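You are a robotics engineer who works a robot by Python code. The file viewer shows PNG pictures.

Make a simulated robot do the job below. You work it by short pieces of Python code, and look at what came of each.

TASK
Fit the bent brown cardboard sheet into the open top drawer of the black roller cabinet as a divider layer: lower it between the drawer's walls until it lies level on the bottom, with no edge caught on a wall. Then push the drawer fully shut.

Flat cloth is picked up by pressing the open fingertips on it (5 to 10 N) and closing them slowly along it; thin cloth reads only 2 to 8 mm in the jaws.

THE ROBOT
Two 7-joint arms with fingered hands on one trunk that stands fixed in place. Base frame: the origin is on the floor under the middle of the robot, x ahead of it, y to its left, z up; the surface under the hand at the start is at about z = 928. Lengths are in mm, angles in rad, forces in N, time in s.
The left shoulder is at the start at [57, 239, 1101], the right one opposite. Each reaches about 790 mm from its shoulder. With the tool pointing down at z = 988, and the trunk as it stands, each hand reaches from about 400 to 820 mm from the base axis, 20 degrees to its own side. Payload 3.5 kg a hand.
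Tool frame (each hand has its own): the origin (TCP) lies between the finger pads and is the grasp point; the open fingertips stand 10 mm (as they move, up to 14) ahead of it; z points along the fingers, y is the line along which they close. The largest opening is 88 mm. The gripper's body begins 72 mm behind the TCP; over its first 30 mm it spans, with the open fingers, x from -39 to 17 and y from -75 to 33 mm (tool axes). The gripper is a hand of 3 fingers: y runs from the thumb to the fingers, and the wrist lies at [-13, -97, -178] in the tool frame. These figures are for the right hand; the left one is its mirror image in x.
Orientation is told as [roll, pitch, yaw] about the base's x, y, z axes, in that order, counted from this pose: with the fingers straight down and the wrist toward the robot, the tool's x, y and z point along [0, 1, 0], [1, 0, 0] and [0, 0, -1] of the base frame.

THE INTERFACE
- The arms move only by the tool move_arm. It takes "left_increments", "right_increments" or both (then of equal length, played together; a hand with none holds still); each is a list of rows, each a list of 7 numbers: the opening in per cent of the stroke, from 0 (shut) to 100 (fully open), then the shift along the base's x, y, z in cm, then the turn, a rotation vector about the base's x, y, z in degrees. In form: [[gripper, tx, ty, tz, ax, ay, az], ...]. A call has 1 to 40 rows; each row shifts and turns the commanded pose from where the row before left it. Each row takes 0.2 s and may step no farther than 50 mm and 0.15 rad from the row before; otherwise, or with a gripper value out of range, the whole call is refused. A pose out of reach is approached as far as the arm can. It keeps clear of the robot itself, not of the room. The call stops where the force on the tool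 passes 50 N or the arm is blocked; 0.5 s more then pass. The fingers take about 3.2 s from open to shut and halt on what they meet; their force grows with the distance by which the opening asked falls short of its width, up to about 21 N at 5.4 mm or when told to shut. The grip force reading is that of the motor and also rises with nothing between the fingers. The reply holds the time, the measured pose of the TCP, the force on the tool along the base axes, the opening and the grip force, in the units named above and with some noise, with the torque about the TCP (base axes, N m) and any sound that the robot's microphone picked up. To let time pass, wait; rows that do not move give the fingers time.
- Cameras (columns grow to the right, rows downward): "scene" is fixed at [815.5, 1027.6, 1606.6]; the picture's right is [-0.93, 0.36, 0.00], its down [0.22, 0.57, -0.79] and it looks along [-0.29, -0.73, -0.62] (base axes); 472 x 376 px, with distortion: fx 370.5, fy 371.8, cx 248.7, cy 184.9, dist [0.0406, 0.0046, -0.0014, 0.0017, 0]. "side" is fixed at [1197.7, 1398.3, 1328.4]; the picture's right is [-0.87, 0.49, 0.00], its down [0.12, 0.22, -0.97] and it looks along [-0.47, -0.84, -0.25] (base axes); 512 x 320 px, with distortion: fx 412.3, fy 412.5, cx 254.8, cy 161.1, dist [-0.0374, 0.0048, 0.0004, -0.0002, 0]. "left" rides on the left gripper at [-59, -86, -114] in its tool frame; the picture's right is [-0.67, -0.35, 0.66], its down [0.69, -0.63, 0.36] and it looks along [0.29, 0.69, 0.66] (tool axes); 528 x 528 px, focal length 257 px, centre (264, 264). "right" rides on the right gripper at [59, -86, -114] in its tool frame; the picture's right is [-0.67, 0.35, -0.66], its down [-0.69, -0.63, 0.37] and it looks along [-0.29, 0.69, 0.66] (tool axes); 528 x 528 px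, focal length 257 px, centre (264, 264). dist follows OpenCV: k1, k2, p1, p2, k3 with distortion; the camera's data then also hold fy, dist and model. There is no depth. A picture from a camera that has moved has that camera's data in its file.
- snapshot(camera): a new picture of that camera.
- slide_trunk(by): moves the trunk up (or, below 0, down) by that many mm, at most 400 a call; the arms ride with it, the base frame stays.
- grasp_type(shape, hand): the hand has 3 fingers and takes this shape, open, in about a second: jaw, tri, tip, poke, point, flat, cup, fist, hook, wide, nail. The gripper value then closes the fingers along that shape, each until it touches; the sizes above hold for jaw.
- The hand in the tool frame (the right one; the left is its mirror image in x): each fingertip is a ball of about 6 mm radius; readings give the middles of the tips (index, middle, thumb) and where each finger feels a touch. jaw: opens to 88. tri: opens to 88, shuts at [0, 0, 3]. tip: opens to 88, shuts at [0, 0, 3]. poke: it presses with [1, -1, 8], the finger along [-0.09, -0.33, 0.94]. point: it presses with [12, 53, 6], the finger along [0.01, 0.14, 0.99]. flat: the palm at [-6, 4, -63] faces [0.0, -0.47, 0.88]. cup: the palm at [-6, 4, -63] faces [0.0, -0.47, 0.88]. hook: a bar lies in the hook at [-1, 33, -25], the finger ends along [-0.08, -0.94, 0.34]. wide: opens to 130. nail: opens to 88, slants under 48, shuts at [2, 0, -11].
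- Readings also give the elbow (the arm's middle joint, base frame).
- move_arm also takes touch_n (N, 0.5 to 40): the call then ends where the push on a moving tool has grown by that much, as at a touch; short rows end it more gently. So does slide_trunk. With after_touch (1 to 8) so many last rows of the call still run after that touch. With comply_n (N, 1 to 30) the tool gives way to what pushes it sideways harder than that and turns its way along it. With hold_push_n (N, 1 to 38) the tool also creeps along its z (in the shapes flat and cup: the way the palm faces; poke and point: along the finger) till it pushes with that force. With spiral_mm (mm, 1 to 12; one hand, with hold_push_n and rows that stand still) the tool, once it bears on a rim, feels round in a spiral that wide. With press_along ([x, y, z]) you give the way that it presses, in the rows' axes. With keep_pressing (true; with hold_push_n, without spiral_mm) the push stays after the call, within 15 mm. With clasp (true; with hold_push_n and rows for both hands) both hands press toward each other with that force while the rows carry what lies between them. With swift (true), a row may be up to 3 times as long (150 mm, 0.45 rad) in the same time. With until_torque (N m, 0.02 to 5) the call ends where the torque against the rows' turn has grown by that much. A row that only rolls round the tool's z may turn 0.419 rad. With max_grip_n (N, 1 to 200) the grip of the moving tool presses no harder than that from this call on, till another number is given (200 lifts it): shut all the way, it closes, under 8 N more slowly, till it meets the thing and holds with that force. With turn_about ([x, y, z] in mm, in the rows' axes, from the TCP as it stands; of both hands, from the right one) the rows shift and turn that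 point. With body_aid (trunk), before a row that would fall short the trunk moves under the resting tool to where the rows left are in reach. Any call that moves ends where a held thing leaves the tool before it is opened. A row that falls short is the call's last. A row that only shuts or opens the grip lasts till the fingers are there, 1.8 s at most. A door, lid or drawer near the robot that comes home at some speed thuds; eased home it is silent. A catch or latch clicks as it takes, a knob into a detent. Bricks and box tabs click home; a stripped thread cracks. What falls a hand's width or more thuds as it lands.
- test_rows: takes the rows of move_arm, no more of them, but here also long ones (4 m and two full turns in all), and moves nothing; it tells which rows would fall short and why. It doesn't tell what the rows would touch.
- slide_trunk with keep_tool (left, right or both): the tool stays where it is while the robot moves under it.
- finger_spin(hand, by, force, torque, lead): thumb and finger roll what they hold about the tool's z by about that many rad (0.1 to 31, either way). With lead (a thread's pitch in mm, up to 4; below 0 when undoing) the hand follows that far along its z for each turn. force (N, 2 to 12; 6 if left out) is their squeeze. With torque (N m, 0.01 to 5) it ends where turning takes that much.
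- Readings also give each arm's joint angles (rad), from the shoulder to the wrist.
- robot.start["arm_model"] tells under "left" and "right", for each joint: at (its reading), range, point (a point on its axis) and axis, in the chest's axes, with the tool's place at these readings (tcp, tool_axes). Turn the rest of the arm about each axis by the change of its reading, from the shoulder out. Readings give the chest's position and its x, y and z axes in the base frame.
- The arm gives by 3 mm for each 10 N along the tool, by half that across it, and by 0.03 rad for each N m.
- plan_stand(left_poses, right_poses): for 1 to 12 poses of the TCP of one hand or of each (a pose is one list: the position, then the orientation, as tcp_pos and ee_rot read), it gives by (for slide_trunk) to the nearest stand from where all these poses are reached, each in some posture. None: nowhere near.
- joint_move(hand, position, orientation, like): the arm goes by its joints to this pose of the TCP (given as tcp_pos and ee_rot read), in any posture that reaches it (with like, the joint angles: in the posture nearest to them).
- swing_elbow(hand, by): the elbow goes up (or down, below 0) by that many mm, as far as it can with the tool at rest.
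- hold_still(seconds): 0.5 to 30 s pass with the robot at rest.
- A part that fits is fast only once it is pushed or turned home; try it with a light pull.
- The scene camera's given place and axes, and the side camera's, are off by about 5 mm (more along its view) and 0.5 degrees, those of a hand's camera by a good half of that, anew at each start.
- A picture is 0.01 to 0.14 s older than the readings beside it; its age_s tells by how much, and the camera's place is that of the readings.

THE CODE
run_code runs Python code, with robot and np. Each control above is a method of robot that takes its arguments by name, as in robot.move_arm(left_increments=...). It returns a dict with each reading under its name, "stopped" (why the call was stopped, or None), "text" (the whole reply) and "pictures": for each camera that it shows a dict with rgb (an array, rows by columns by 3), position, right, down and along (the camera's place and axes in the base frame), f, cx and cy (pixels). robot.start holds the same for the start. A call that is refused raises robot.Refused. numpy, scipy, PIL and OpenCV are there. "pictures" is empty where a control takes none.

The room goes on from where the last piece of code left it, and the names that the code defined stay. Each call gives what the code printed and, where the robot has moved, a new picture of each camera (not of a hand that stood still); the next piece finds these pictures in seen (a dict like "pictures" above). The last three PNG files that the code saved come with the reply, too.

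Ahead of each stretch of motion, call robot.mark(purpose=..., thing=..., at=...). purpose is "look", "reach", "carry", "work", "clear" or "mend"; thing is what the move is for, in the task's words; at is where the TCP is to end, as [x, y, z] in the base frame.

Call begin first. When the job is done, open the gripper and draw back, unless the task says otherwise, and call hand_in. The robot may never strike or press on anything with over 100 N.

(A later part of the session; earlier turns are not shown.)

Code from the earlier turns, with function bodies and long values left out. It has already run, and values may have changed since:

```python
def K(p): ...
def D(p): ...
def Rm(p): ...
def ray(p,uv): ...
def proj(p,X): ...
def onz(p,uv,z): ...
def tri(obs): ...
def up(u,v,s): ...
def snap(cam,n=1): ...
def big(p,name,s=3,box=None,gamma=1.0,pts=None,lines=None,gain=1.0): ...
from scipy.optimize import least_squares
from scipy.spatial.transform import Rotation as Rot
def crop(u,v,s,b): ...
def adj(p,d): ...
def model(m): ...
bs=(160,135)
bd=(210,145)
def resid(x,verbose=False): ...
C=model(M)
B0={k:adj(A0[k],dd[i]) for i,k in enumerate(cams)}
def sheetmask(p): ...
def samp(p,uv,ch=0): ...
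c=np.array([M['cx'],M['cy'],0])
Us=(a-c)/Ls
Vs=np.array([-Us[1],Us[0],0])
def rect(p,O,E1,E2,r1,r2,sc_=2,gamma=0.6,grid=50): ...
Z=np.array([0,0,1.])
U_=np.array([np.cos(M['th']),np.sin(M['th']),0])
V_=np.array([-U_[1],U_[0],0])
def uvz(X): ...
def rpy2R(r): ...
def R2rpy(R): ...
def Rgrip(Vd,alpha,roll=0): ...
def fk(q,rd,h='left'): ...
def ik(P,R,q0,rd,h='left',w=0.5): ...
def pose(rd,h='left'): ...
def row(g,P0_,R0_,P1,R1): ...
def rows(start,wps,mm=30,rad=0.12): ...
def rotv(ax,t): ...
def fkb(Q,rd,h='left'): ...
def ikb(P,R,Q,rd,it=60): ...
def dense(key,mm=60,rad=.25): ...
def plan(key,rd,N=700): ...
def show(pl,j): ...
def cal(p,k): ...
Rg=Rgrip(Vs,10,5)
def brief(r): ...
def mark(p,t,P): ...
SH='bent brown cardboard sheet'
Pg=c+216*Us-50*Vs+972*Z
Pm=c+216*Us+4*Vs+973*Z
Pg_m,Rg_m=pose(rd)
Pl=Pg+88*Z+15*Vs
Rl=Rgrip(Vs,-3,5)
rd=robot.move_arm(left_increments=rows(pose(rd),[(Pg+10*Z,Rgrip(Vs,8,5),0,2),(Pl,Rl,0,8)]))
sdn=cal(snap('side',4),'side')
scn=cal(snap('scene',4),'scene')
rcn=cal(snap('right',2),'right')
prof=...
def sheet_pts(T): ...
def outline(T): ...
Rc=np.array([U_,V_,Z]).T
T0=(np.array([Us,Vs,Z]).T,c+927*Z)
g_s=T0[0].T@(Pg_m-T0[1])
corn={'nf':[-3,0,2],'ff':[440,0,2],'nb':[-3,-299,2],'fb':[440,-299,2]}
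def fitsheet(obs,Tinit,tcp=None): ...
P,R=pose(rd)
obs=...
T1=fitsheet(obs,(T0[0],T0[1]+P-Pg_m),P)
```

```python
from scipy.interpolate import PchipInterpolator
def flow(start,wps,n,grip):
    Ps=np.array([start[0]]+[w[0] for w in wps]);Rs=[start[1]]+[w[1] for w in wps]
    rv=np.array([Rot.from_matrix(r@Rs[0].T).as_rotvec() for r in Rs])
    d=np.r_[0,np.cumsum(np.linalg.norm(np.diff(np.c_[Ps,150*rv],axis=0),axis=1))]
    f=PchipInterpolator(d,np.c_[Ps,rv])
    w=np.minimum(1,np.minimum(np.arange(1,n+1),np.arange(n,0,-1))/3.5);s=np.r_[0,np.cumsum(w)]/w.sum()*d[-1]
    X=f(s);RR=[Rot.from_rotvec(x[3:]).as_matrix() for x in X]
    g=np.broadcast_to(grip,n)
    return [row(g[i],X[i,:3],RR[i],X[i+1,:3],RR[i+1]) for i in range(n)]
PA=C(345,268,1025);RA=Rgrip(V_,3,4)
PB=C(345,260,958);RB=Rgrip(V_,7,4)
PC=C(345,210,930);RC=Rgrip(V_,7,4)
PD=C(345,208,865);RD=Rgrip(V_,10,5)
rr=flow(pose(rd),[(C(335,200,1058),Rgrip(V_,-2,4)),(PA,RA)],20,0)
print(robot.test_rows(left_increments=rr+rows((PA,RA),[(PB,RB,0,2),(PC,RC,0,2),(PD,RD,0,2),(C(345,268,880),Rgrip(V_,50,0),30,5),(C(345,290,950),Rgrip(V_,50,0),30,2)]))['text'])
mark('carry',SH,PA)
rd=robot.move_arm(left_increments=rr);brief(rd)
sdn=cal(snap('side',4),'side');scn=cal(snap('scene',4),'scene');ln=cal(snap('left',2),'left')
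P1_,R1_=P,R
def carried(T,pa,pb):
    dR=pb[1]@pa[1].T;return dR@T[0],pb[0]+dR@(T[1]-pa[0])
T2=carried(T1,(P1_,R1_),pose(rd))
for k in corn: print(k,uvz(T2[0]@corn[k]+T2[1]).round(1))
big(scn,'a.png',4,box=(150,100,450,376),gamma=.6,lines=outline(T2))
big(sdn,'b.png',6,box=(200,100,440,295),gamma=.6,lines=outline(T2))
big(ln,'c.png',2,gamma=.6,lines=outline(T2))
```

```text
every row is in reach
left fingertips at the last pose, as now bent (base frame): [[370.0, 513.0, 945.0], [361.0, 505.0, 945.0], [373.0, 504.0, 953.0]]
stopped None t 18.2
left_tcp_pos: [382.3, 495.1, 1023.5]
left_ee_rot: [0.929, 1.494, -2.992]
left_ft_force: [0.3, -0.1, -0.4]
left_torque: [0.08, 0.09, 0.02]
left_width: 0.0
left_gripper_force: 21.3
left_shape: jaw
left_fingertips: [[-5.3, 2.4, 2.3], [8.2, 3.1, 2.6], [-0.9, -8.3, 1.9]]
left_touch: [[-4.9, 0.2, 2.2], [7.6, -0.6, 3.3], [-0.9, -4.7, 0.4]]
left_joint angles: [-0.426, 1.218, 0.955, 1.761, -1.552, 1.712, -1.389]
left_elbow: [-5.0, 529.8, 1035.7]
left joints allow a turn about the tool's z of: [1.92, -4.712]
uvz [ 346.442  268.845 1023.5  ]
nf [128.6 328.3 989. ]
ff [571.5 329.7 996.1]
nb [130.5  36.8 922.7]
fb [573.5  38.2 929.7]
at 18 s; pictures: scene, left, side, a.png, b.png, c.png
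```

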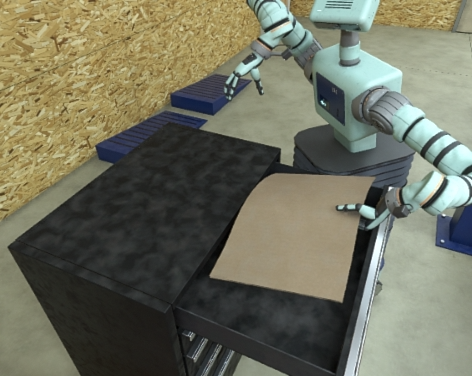

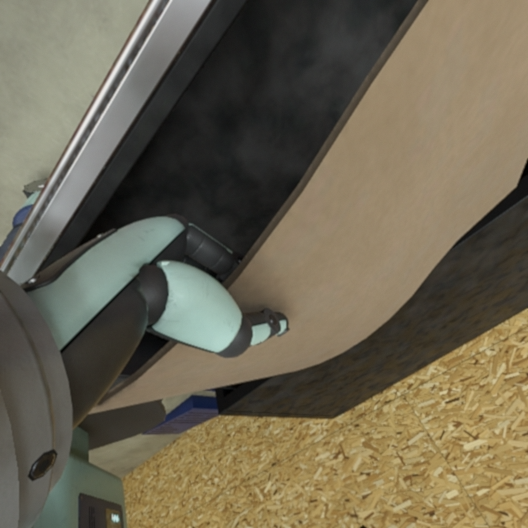

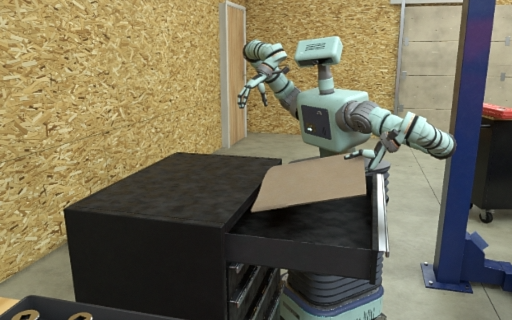

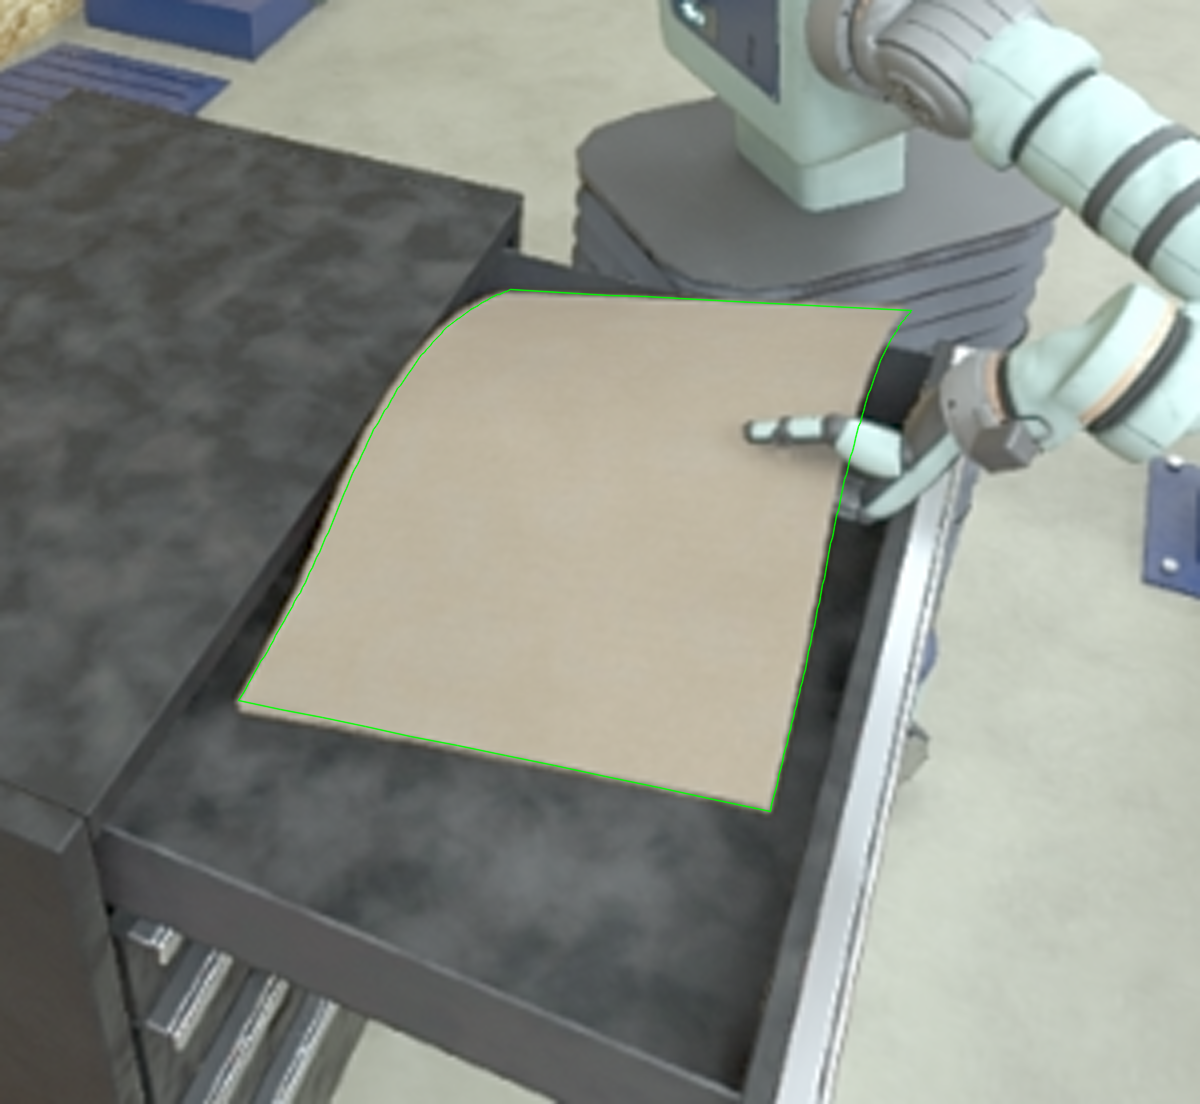

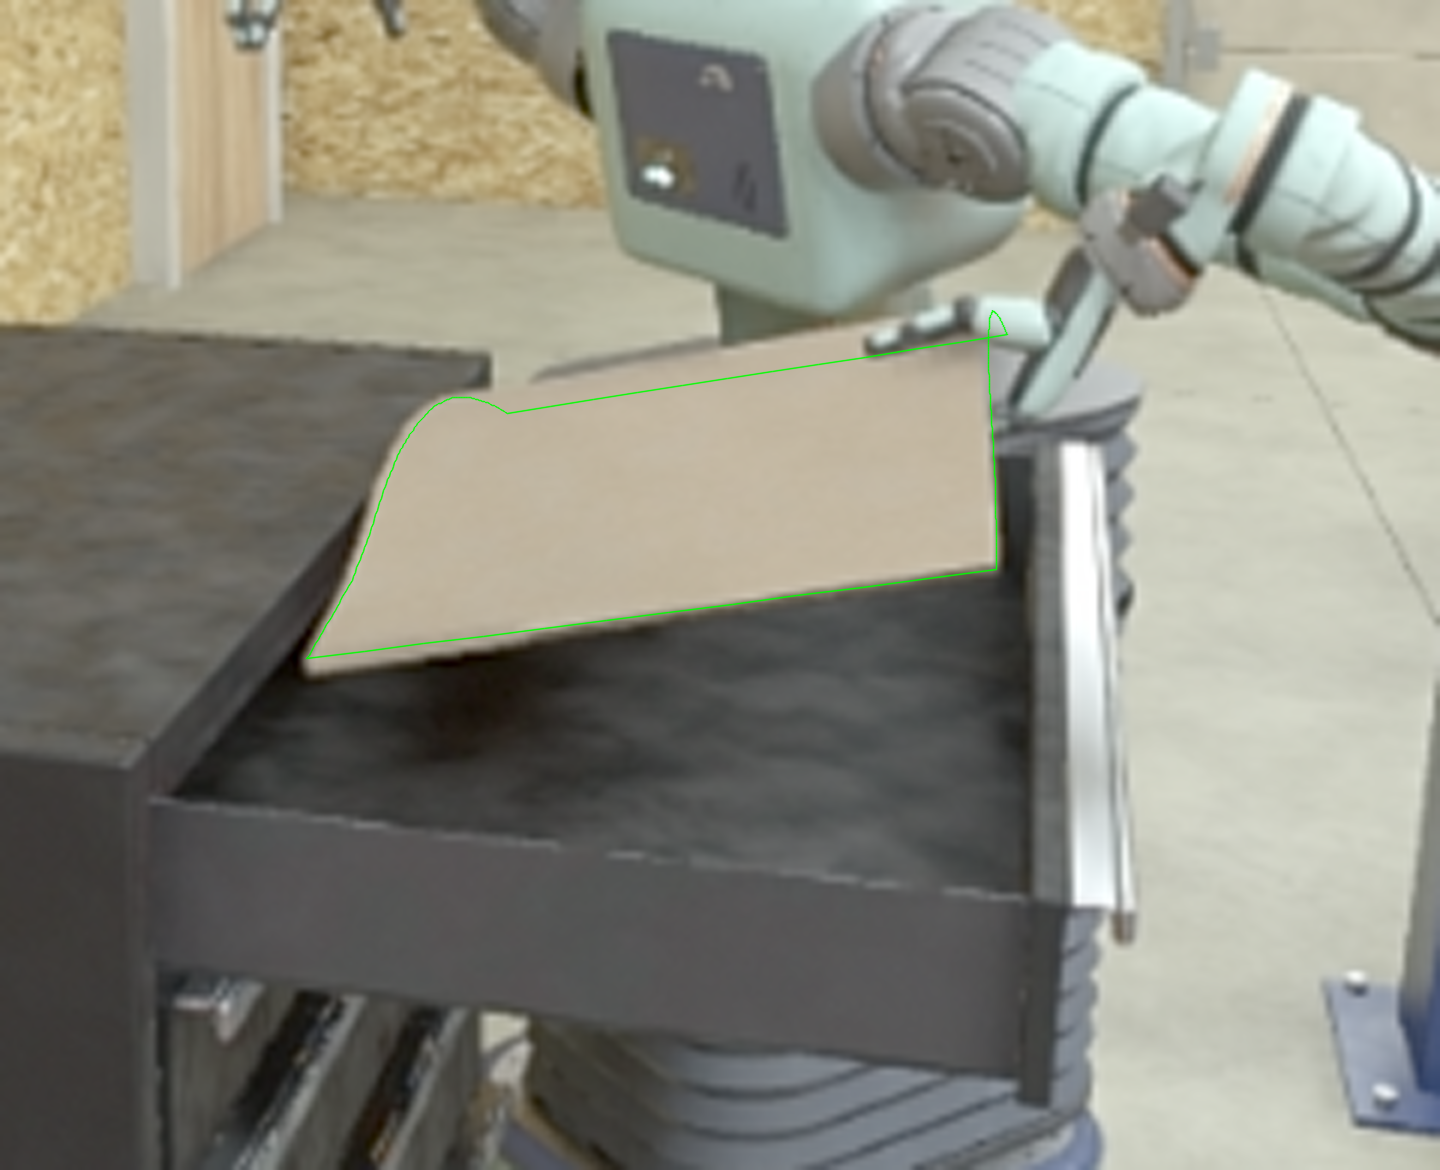

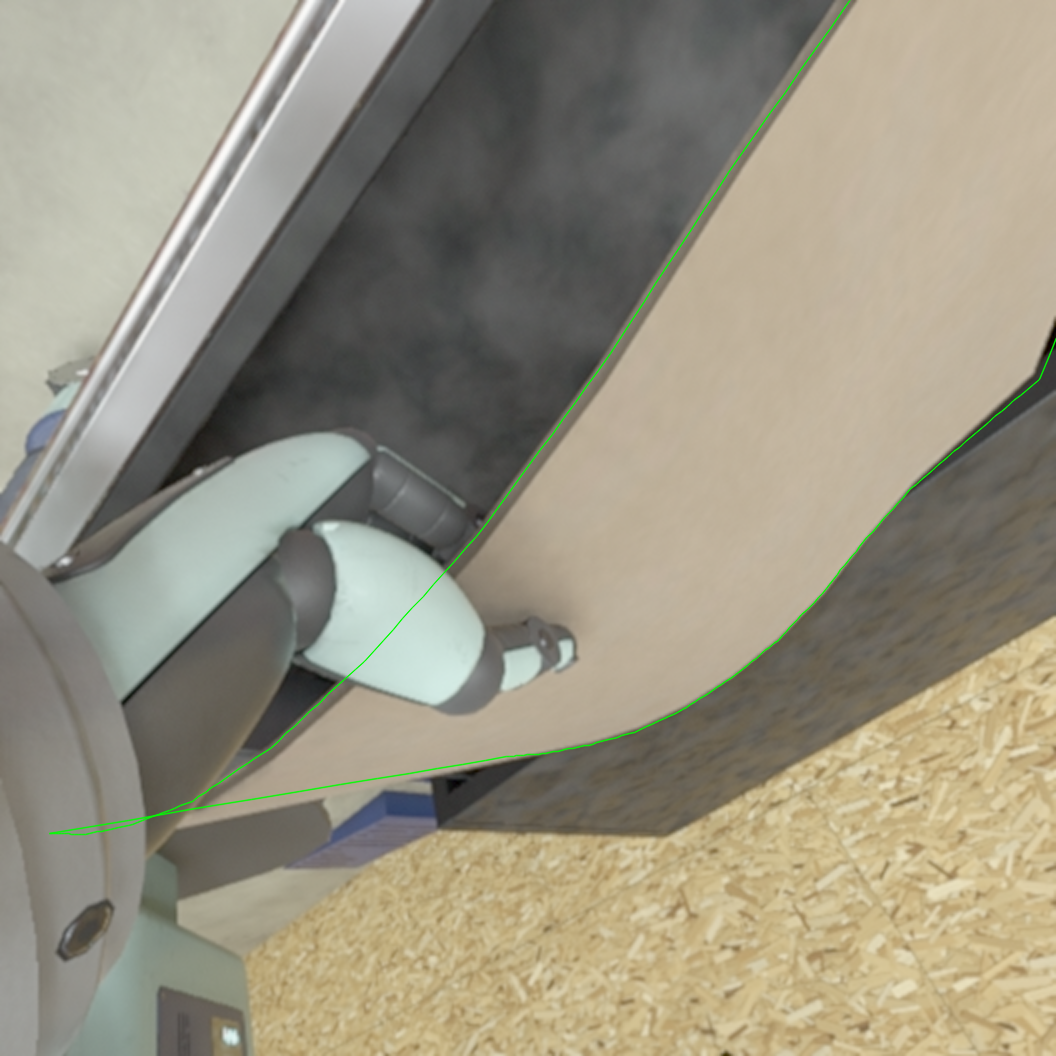

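```python
obs=[('ff',scn,crop(770,813,4,(150,100))),('fb',scn,crop(237,710,4,(150,100))),('nf',scn,crop(906,308,4,(150,100))),('ff',sdn,crop(997,566,6,(200,100))),('fb',sdn,crop(304,672,6,(200,100)))]
T2=fitsheet(obs,T2,pose(rd)[0]);pA=pose(rd)
def play(start,rr):
    P,R=start;out=[]
    for r in rr:
        P=P+10*np.array(r[1:4]);R=Rot.from_rotvec(np.radians(r[4:])).as_matrix()@R;out.append((P,R))
    return out
HO=np.array([[-10,-20],[-3,-28],[28,-42],[60,-37],[78,-27],[97,-5],[112,25],[140,28],[152,45],[175,55],[210,48]],float)
HO=np.concatenate([np.linspace(a_,b_,8) for a_,b_ in zip(HO[:-1],HO[1:])])
def boxd(Q,v0,v1,z0,z1):
    dv=np.maximum(np.maximum(v0-Q[:,1],Q[:,1]-v1),0);dz=np.maximum(np.maximum(z0-Q[:,2],Q[:,2]-z1),0);return np.hypot(dv,dz).min()
def handpts(P,R): return uvz(P-HO[:,:1]*R[:,2]-HO[:,1:]*R[:,1])
PB=C(345,260,955);RB=Rgrip(V_,6,4.3)
PC=C(345,214,922);RC=Rgrip(V_,4,4.5)
PC2=C(345,209,890);RC2=Rgrip(V_,6,5)
rr=flow(pA,[(PB,RB),(PC,RC),(PC2,RC2)],16,0)
for P,R in play(pA,rr)+[(PD,RD)]:
    T=carried(T2,pA,(P,R));f,bk=sheet_pts(T);Q=uvz(np.concatenate([f+(bk-f)*t for t in np.linspace(0,1,60)]))
    print(uvz(P).round(),'rail',round(boxd(Q,-400,0,901,928)),'front',round(boxd(Q,351,389,800,899)),'low',round(Q[:,2].min()),'rear v',round(Q[:,1].min()),'hand',round(boxd(handpts(P,R),351,389,800,899)))
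```

```text
res [-0.  -0.4  0.4 -0.1  0.1  0.1 -0.1  0.4  0.6 -0.3  1.  -0.  -0.1]
angles about u,v,z [13.762 -0.835  0.64 ]
nf [129.3 325.  990.1]
ff [572.2 329.9 996.6]
nb [133.6  34.6 919. ]
fb [576.5  39.5 925.5]
[ 346.  269. 1019.] rail 32 front 91 low 914 rear v 26 hand 89
[ 346.  269. 1012.] rail 30 front 85 low 904 rear v 27 hand 82
[ 346.  268. 1000.] rail 28 front 75 low 890 rear v 27 hand 72
[346. 267. 988.] rail 27 front 65 low 876 rear v 27 hand 61
[346. 265. 976.] rail 26 front 56 low 862 rear v 26 hand 52
[345. 263. 966.] rail 25 front 48 low 851 rear v 24 hand 44
[345. 260. 956.] rail 28 front 43 low 841 rear v 22 hand 38
[345. 255. 948.] rail 30 front 42 low 834 rear v 16 hand 34
[345. 244. 942.] rail 29 front 49 low 830 rear v 5 hand 35
[345. 231. 936.] rail 29 front 60 low 826 rear v -9 hand 42
[345. 220. 929.] rail 30 front 71 low 821 rear v -21 hand 47
[345. 214. 922.] rail 35 front 77 low 814 rear v -27 hand 47
[345. 211. 911.] rail 45 front 80 low 802 rear v -29 hand 45
[345. 210. 901.] rail 57 front 81 low 788 rear v -30 hand 42
[345. 209. 894.] rail 66 front 82 low 778 rear v -30 hand 37
[345. 209. 890.] rail 71 front 82 low 773 rear v -30 hand 34
[345. 208. 865.] rail 107 front 80 low 732 rear v -25 hand 20
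at 18 s; pictures: none, as the robot has not moved
```

```python
mark('carry',SH,PC2)
rd=robot.move_arm(left_increments=rr);brief(rd)
def look(T=None,n=4):
    global sdn,scn,ln
    sdn=cal(snap('side',n),'side');scn=cal(snap('scene',n),'scene');ln=cal(snap('left',2),'left')
    L=outline(T) if T is not None else None
    big(scn,'a.png',4,box=(150,100,450,376),gamma=.6,lines=L)
    big(sdn,'b.png',6,box=(200,100,440,295),gamma=.6,lines=L)
    big(ln,'c.png',2,gamma=.6,lines=L)
def Tat(P,tilt):
    R=Rc@Rot.from_euler('x',tilt,degrees=True).as_matrix();return R,P-R@g_s
look(Tat(pose(rd)[0],6))
```

```text
stopped None t 21.7
left_tcp_pos: [423.8, 450.3, 890.7]
left_ee_rot: [0.666, 1.435, 3.018]
left_ft_force: [0.7, 0.6, -0.3]
left_torque: [0.02, 0.04, 0.0]
left_width: 0.8
left_gripper_force: 20.9
left_shape: jaw
left_fingertips: [[-7.2, 3.2, 3.0], [8.2, 3.1, 2.6], [-1.7, -7.6, 2.2]]
left_touch: [[-7.5, 0.0, 3.3], [8.5, 0.0, 3.3], [-2.6, -4.4, 1.7]]
left_joint angles: [-0.244, 1.121, 0.515, 1.801, -1.676, 1.443, -1.318]
left_elbow: [18.8, 519.5, 985.3]
left joints allow a turn about the tool's z of: [1.745, -5.411]
uvz [344.024 207.825 890.7  ]
at 22 s; pictures: scene, left, side, a.png, b.png, c.png
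```

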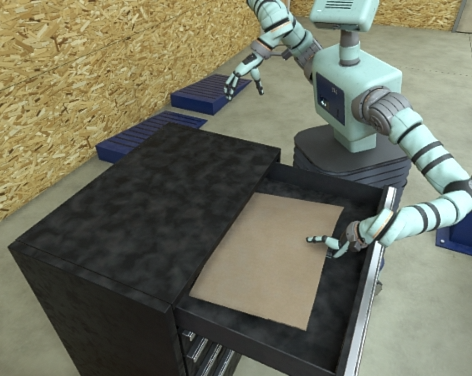

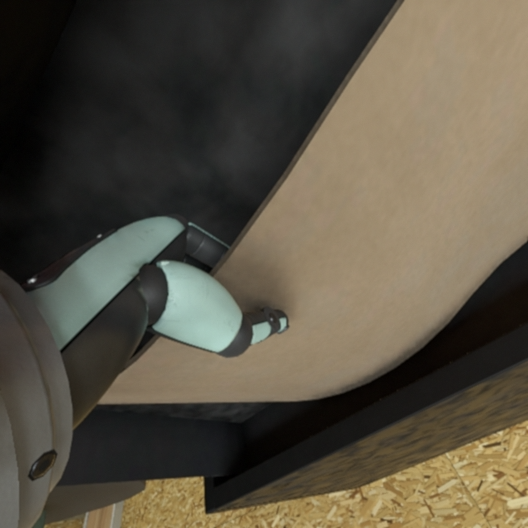

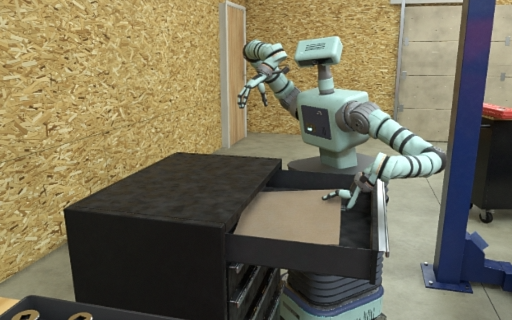

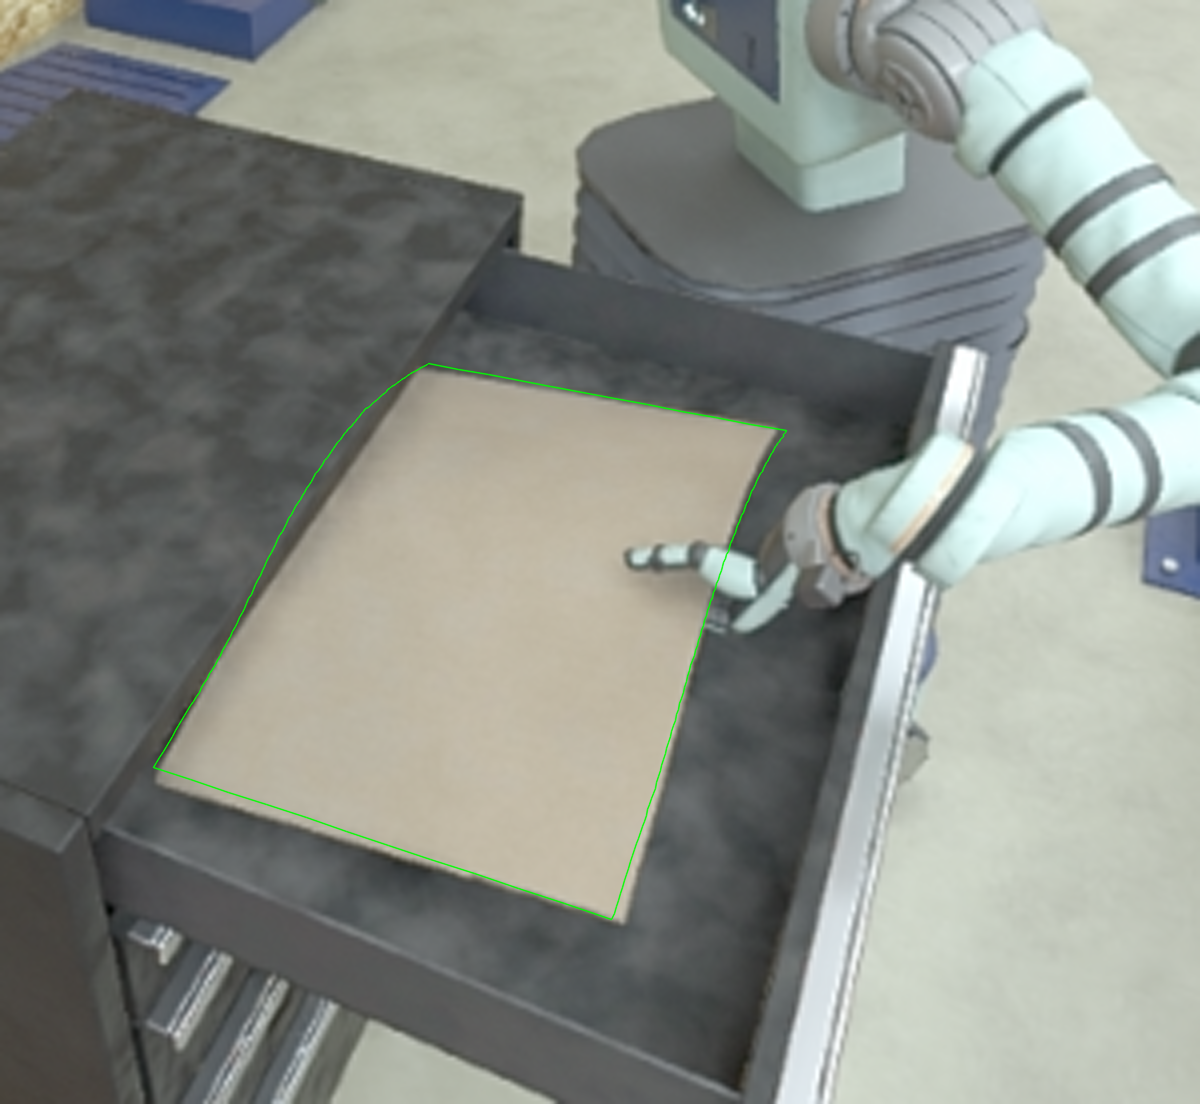

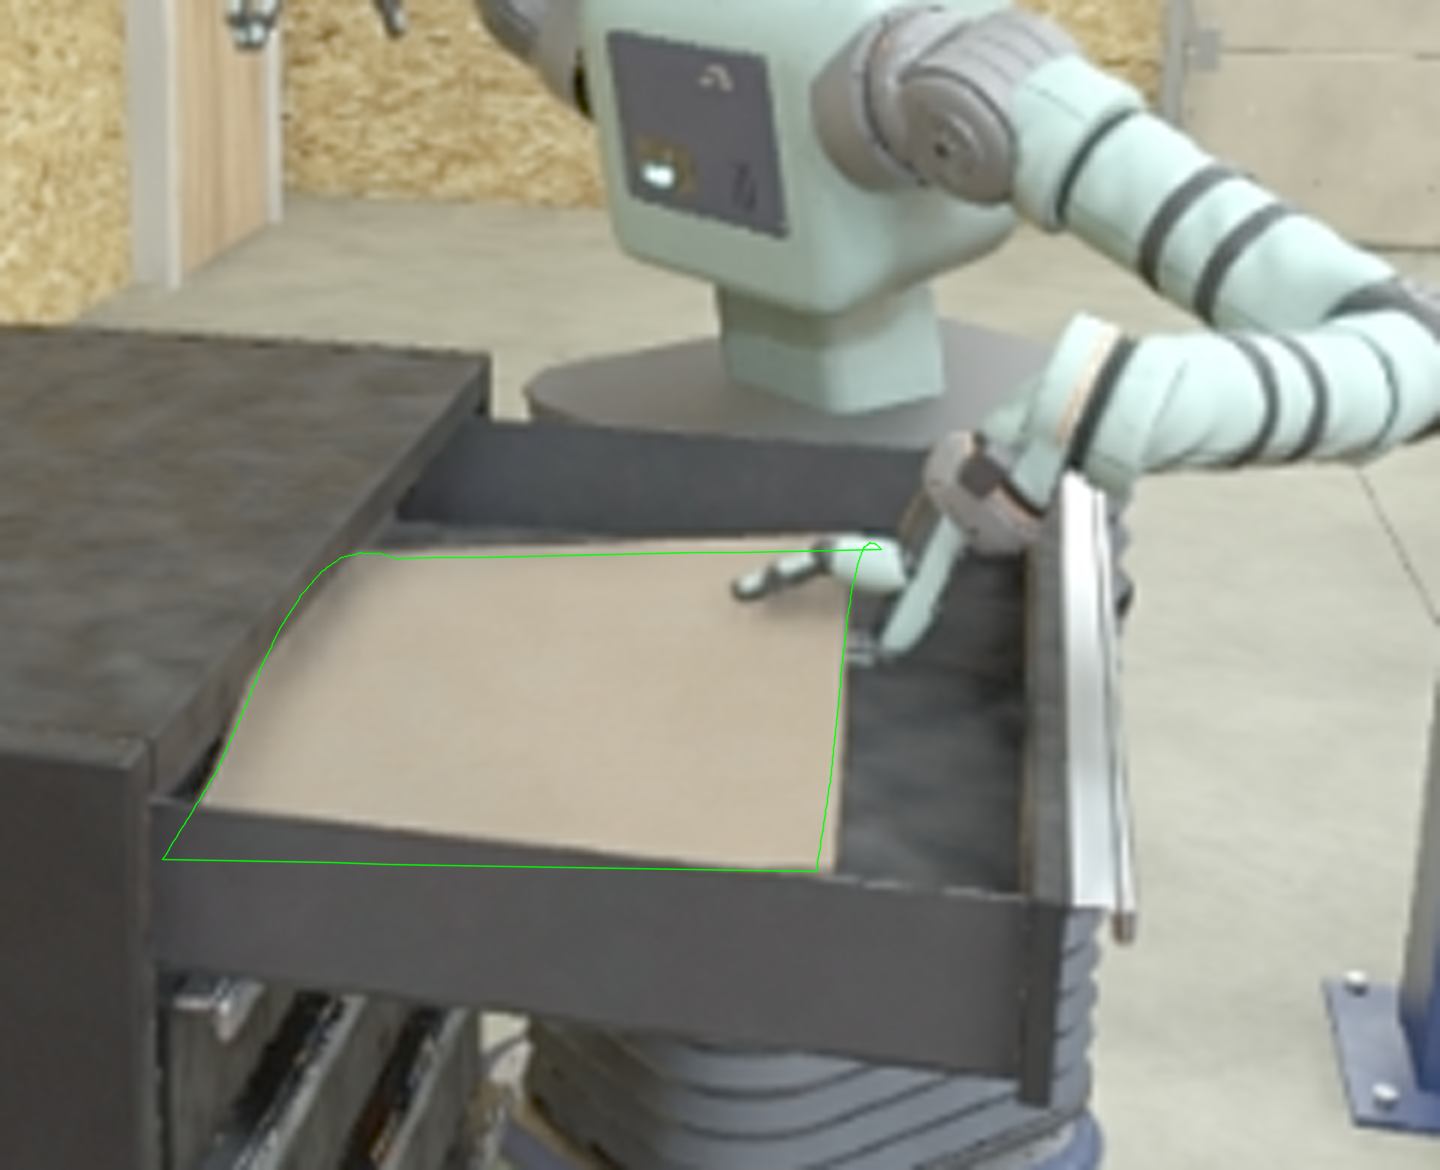

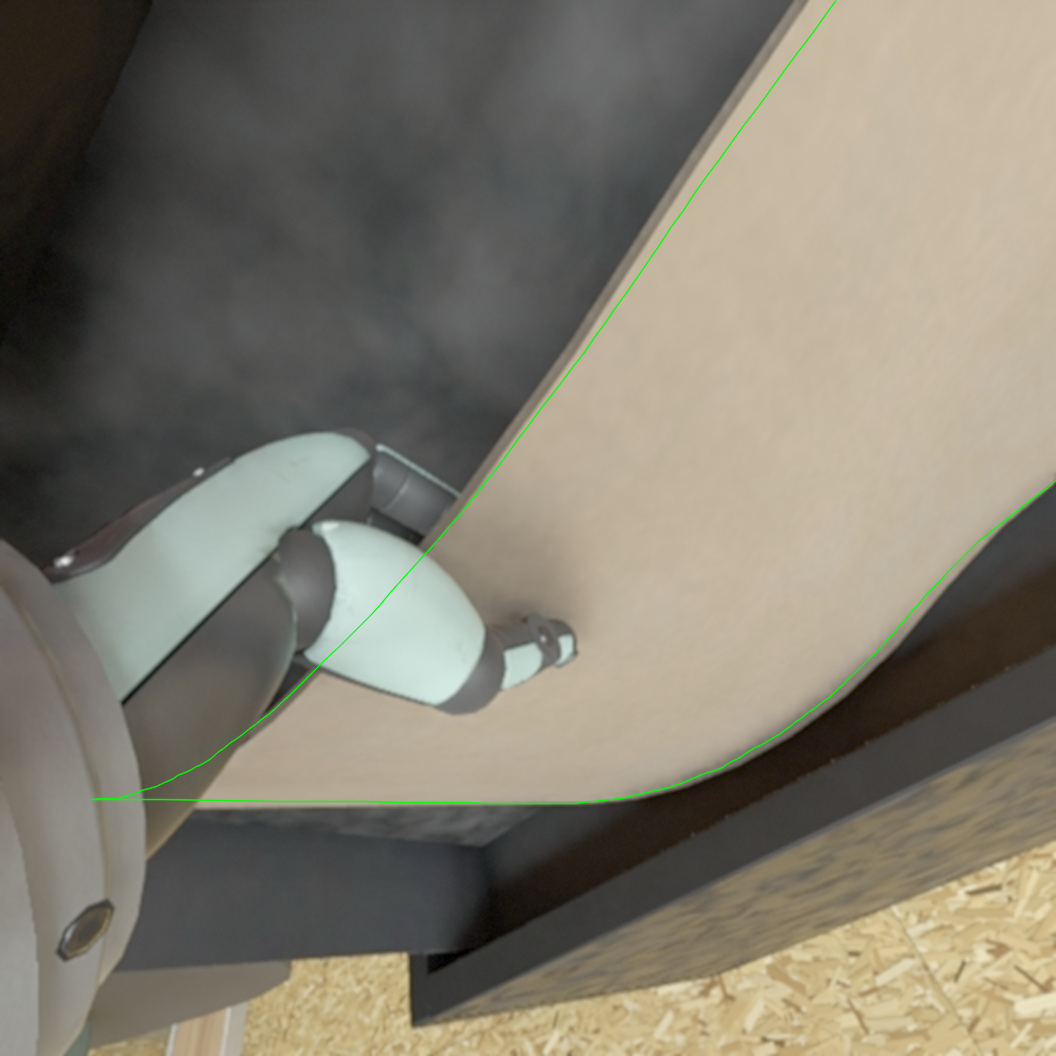

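```python
print('back corner',uvz(onz(ln,up(482,846,2),819)),uvz(onz(ln,up(535,815,2),819)),uvz(onz(ln,up(260,821,2),819)))
obs=[('ff',scn,crop(626,923,4,(150,100))),('fb',scn,crop(153,780,4,(150,100))),('nf',scn,crop(778,430,4,(150,100))),('ff',sdn,crop(835,872,6,(200,100)))]
T3=fitsheet(obs,Tat(pose(rd)[0],6),pose(rd)[0])
print('chest',rd['chest position'],rd['right_tcp_pos'])
print(np.degrees(Rot.from_matrix(pose(rd)[1]@RC2.T).as_rotvec()))
```

```text
back corner [ 37.371 -54.151 819.   ] [102.608 -57.947 819.   ] [ 44.435 152.652 819.   ]
res [-0.2 -0.   0.5 -0.1 -0.4 -0.1 -0.1 -0.1  0.1  0.4 -0.2]
angles about u,v,z [ 5.398 -0.312  1.909]
nf [124.8 256.4 850.7]
ff [567.5 271.2 853.1]
nb [134.8 -41.1 822.5]
fb [577.6 -26.3 824.9]
chest [31.8, 2.3, 1100.5] [461.3, 74.2, 1148.1]
[ 0.236 -0.049 -0.074]
at 22 s; pictures: none, as the robot has not moved
```

```python
Rz=Rot.from_euler('z',-1.9,degrees=True).as_matrix()
PD=C(345,210,864);RD=Rz@Rgrip(V_,11,5)
mark('carry',SH,PD)
rd=robot.move_arm(left_increments=rows(pose(rd),[(PD,RD,0,6)]),touch_n=5);brief(rd)
look(Tat(pose(rd)[0],0))
```

```text
stopped None t 23.4
left_tcp_pos: [422.1, 453.2, 864.3]
left_ee_rot: [0.465, 1.357, 2.774]
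left_ft_force: [0.3, 0.6, 3.8]
left_torque: [-0.01, -0.08, 0.01]
left_width: 0.0
left_gripper_force: 20.9
left_shape: jaw
left_fingertips: [[-7.2, 3.2, 3.0], [11.7, 3.5, 3.0], [-0.9, -7.1, 0.8]]
left_touch: [[-7.2, 0.2, 1.8], [12.2, 0.1, 3.0], [-0.8, -3.8, 1.9]]
left_joint angles: [-0.216, 1.168, 0.422, 1.749, -1.7, 1.452, -1.356]
left_elbow: [31.1, 521.9, 992.5]
left joints allow a turn about the tool's z of: [1.571, -5.411]
uvz [344.877 211.076 864.3  ]
at 23 s; pictures: scene, left, side, a.png, b.png, c.png
```

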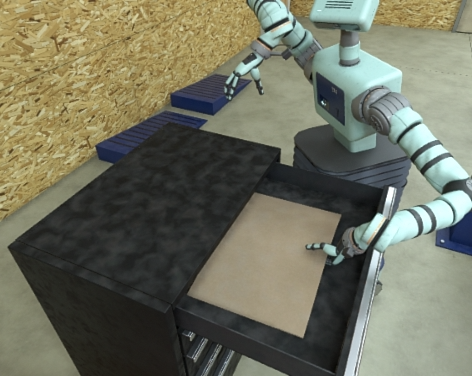

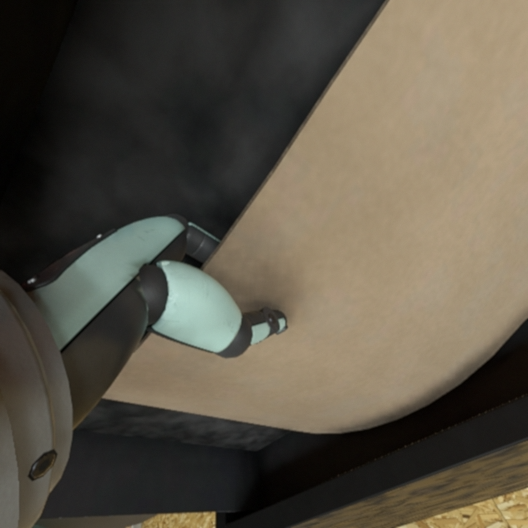

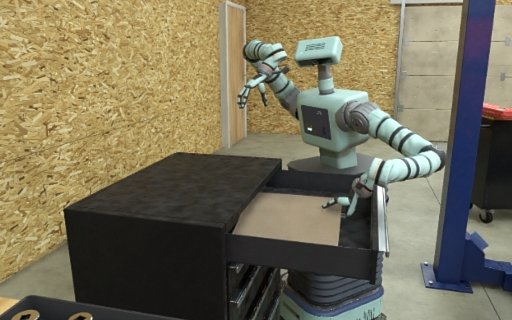

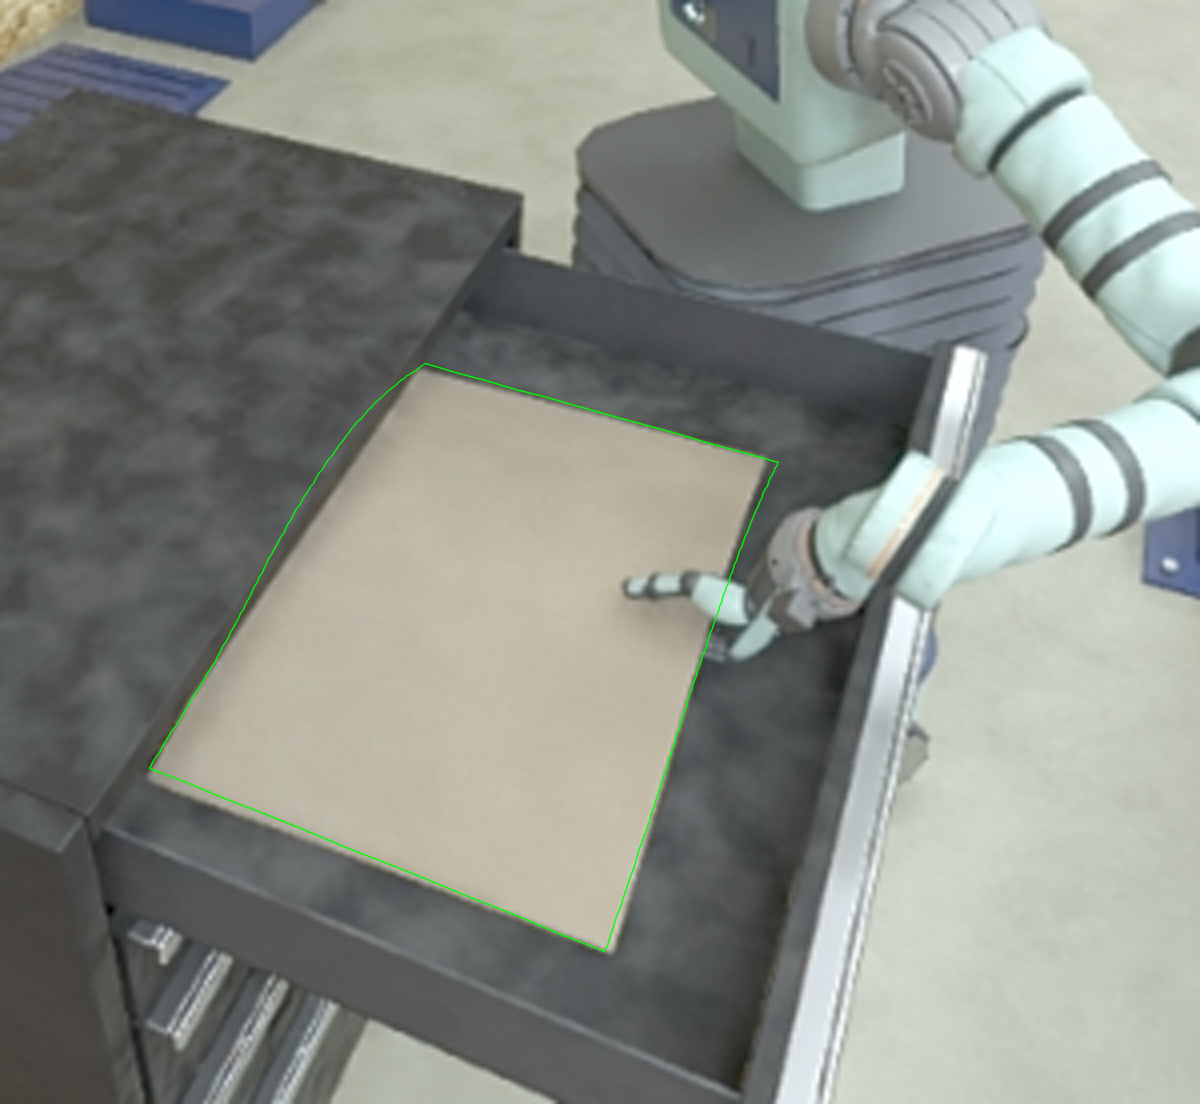

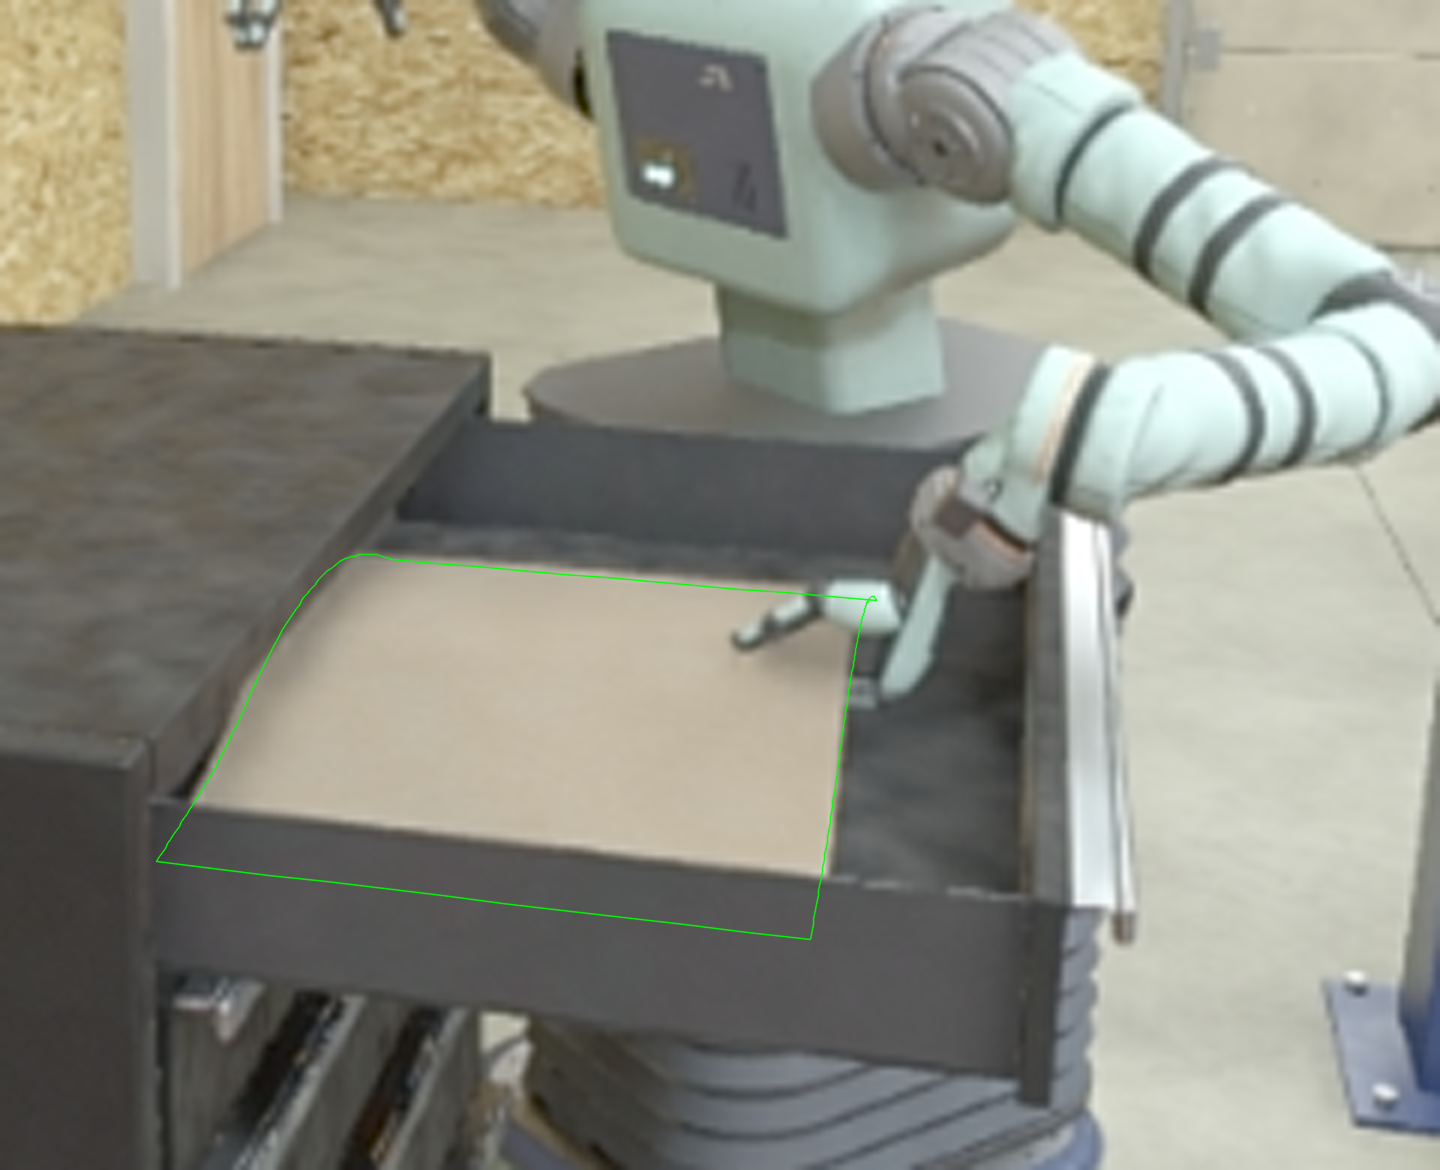

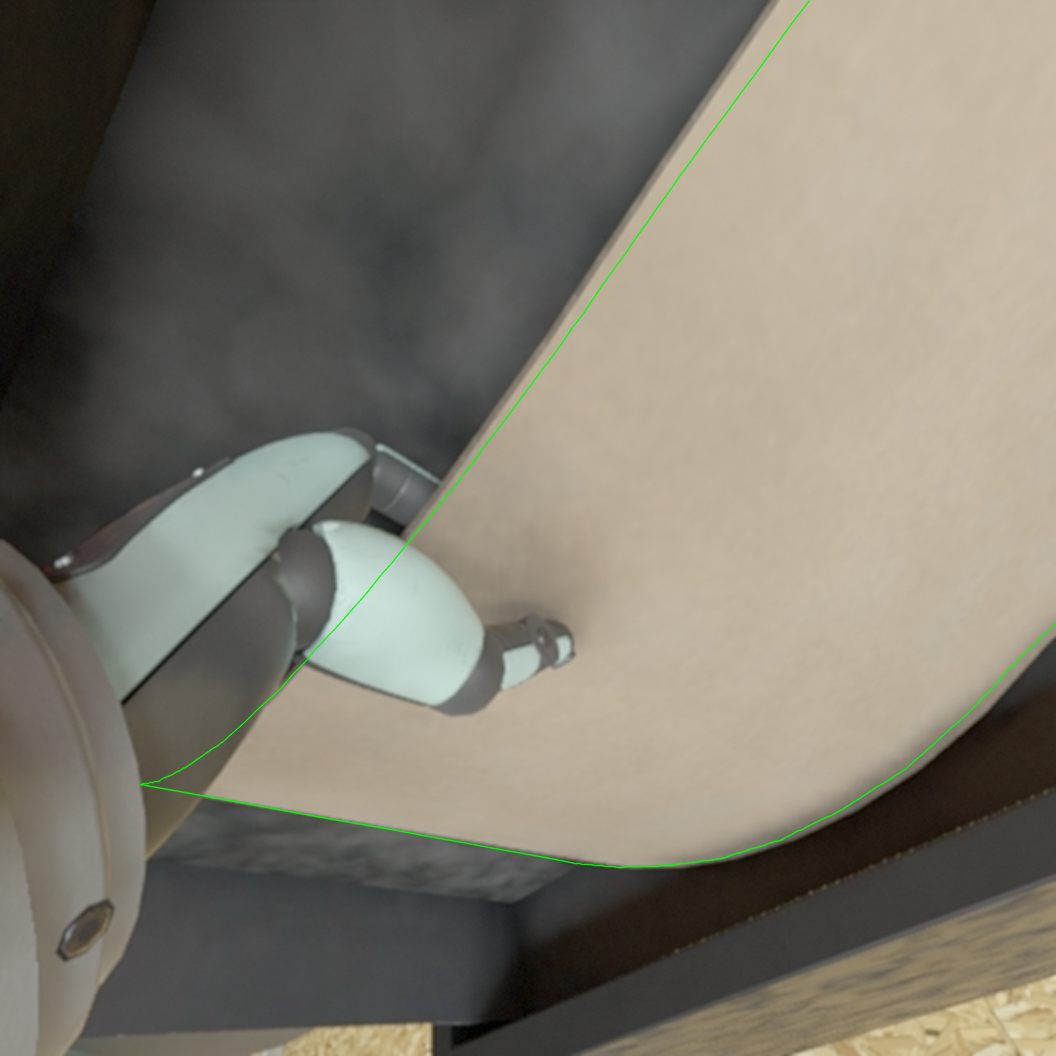

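```python
pD=pose(rd)
balls=np.array([[-3,-19,6],[11,-27,7],[29,-33,8],[45,-29,8],[62,-24,10],[-2,19,6],[13,27,7],[42,30,11]],float)
def ballc(P,R,box,bl=balls):
    Q=uvz(P-bl[:,:1]*R[:,2]-bl[:,1:2]*R[:,1]);return min(boxd(Q[i:i+1],*box)-bl[i,2] for i in range(len(bl)))
w_out=[(C(345,235,866),Rgrip(V_,27,5)),(C(345,255,868),Rgrip(V_,42,4)),(C(345,266,878),Rgrip(V_,47,3)),(C(345,274,915),Rgrip(V_,45,2)),(C(345,300,955),Rgrip(V_,38,0))]
rr=flow(pD,w_out,18,30)
for P,R in play(pD,rr):
    H=handpts(P,R)
    print(uvz(P).round(),round(np.degrees(np.arcsin(-R[2,2]))),'sheet',round(ballc(P,R,(-40,263,864,869))),'front',round(boxd(H,351,389,800,899)),'floor',round(H[:,2].min()-822))
Rp=Rgrip(V_,15,0)
w_ar=[(C(345,385,950),Rgrip(V_,28,0)),(C(345,420,905),Rgrip(V_,20,0)),(C(345,416,855),Rgrip(V_,16,0)),(C(345,392,839),Rp)]
r2=flow(w_out[-1],w_ar,12,0)
for P,R in play(w_out[-1],r2): print(uvz(P).round(),round(boxd(handpts(P,R),351,389,883,899)),round(ballc(P,R,(351,389,883,899))))
print(robot.test_rows(left_increments=rr+r2+rows(w_ar[-1],[(C(345,5,839),Rp,0,6),(C(345,150,900),Rp,100,2)]))['text'])
print('2nd handle top outer corner',[uvz(x) if i==0 else x for i,x in enumerate(tri([(B0['scene'],crop(155,1008,5,bs)),(B0['side'],crop(198,858,7,bd))]))])
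print('2nd handle top inner corner',[uvz(x) if i==0 else x for i,x in enumerate(tri([(B0['scene'],crop(110,990,5,bs)),(B0['side'],crop(134,851,7,bd))]))])
def onu(p,uv,u):
    o,d=ray(p,uv);return uvz(o+d*((C(u,0,0)-o)@U_)/(d@U_))
print('lip bottom',onu(B0['side'],crop(1242,785,7,bd),665),'front bottom',onu(B0['side'],crop(1140,974,7,bd),665))
print(onu(B0['side'],crop(198,858,7,bd),665),onu(B0['side'],crop(134,851,7,bd),665))
```

```text
[345. 213. 864.] 12 sheet 7 front 23 floor 7
[345. 217. 865.] 15 sheet 7 front 28 floor 9
[345. 222. 865.] 18 sheet 7 front 33 floor 12
[345. 229. 866.] 23 sheet 7 front 31 floor 16
[345. 235. 866.] 27 sheet 7 front 28 floor 18
[345. 241. 866.] 32 sheet 6 front 27 floor 19
[345. 247. 867.] 36 sheet 6 front 25 floor 21
[345. 253. 868.] 41 sheet 6 front 21 floor 22
[345. 260. 871.] 45 sheet 6 front 18 floor 27
[345. 267. 879.] 47 sheet 9 front 16 floor 36
[345. 269. 891.] 47 sheet 13 front 17 floor 47
[345. 272. 905.] 46 sheet 23 front 22 floor 61
[345. 275. 917.] 45 sheet 34 front 26 floor 73
[345. 280. 928.] 43 sheet 46 front 29 floor 84
[345. 286. 939.] 42 sheet 57 front 31 floor 94
[345. 293. 947.] 40 sheet 67 front 35 floor 102
[345. 298. 952.] 39 sheet 74 front 38 floor 107
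[345. 300. 955.] 38 sheet 77 front 40 floor 109
[345. 308. 955.] 37 38
[345. 324. 955.] 33 33
[345. 345. 954.] 30 31
[345. 367. 952.] 28 29
[345. 386. 950.] 26 27
[345. 405. 937.] 21 22
[345. 418. 914.] 27 27
[345. 420. 892.] 31 19
[345. 418. 866.] 46 15
[345. 413. 850.] 59 17
[345. 400. 842.] 63 13
[345. 392. 839.] 66 10
every row is in reach
left fingertips at the last pose, as now bent (base frame): [[473.0, 414.0, 895.0], [459.0, 400.0, 895.0], [469.0, 409.0, 905.0]]
2nd handle top outer corner [array([660.63 ,  28.417, 804.9  ]), [[0.1, 0.0], [-0.0, -0.0]]]
2nd handle top inner corner [array([661.303,   4.233, 804.5  ]), [[-0.0, 0.0], [0.0, 0.0]]]
lip bottom [665.    385.77  883.607] front bottom [665.    358.733 810.806]
[665.     30.012 807.36 ] [665.      5.559 806.662]
at 23 s; pictures: scene, side
```

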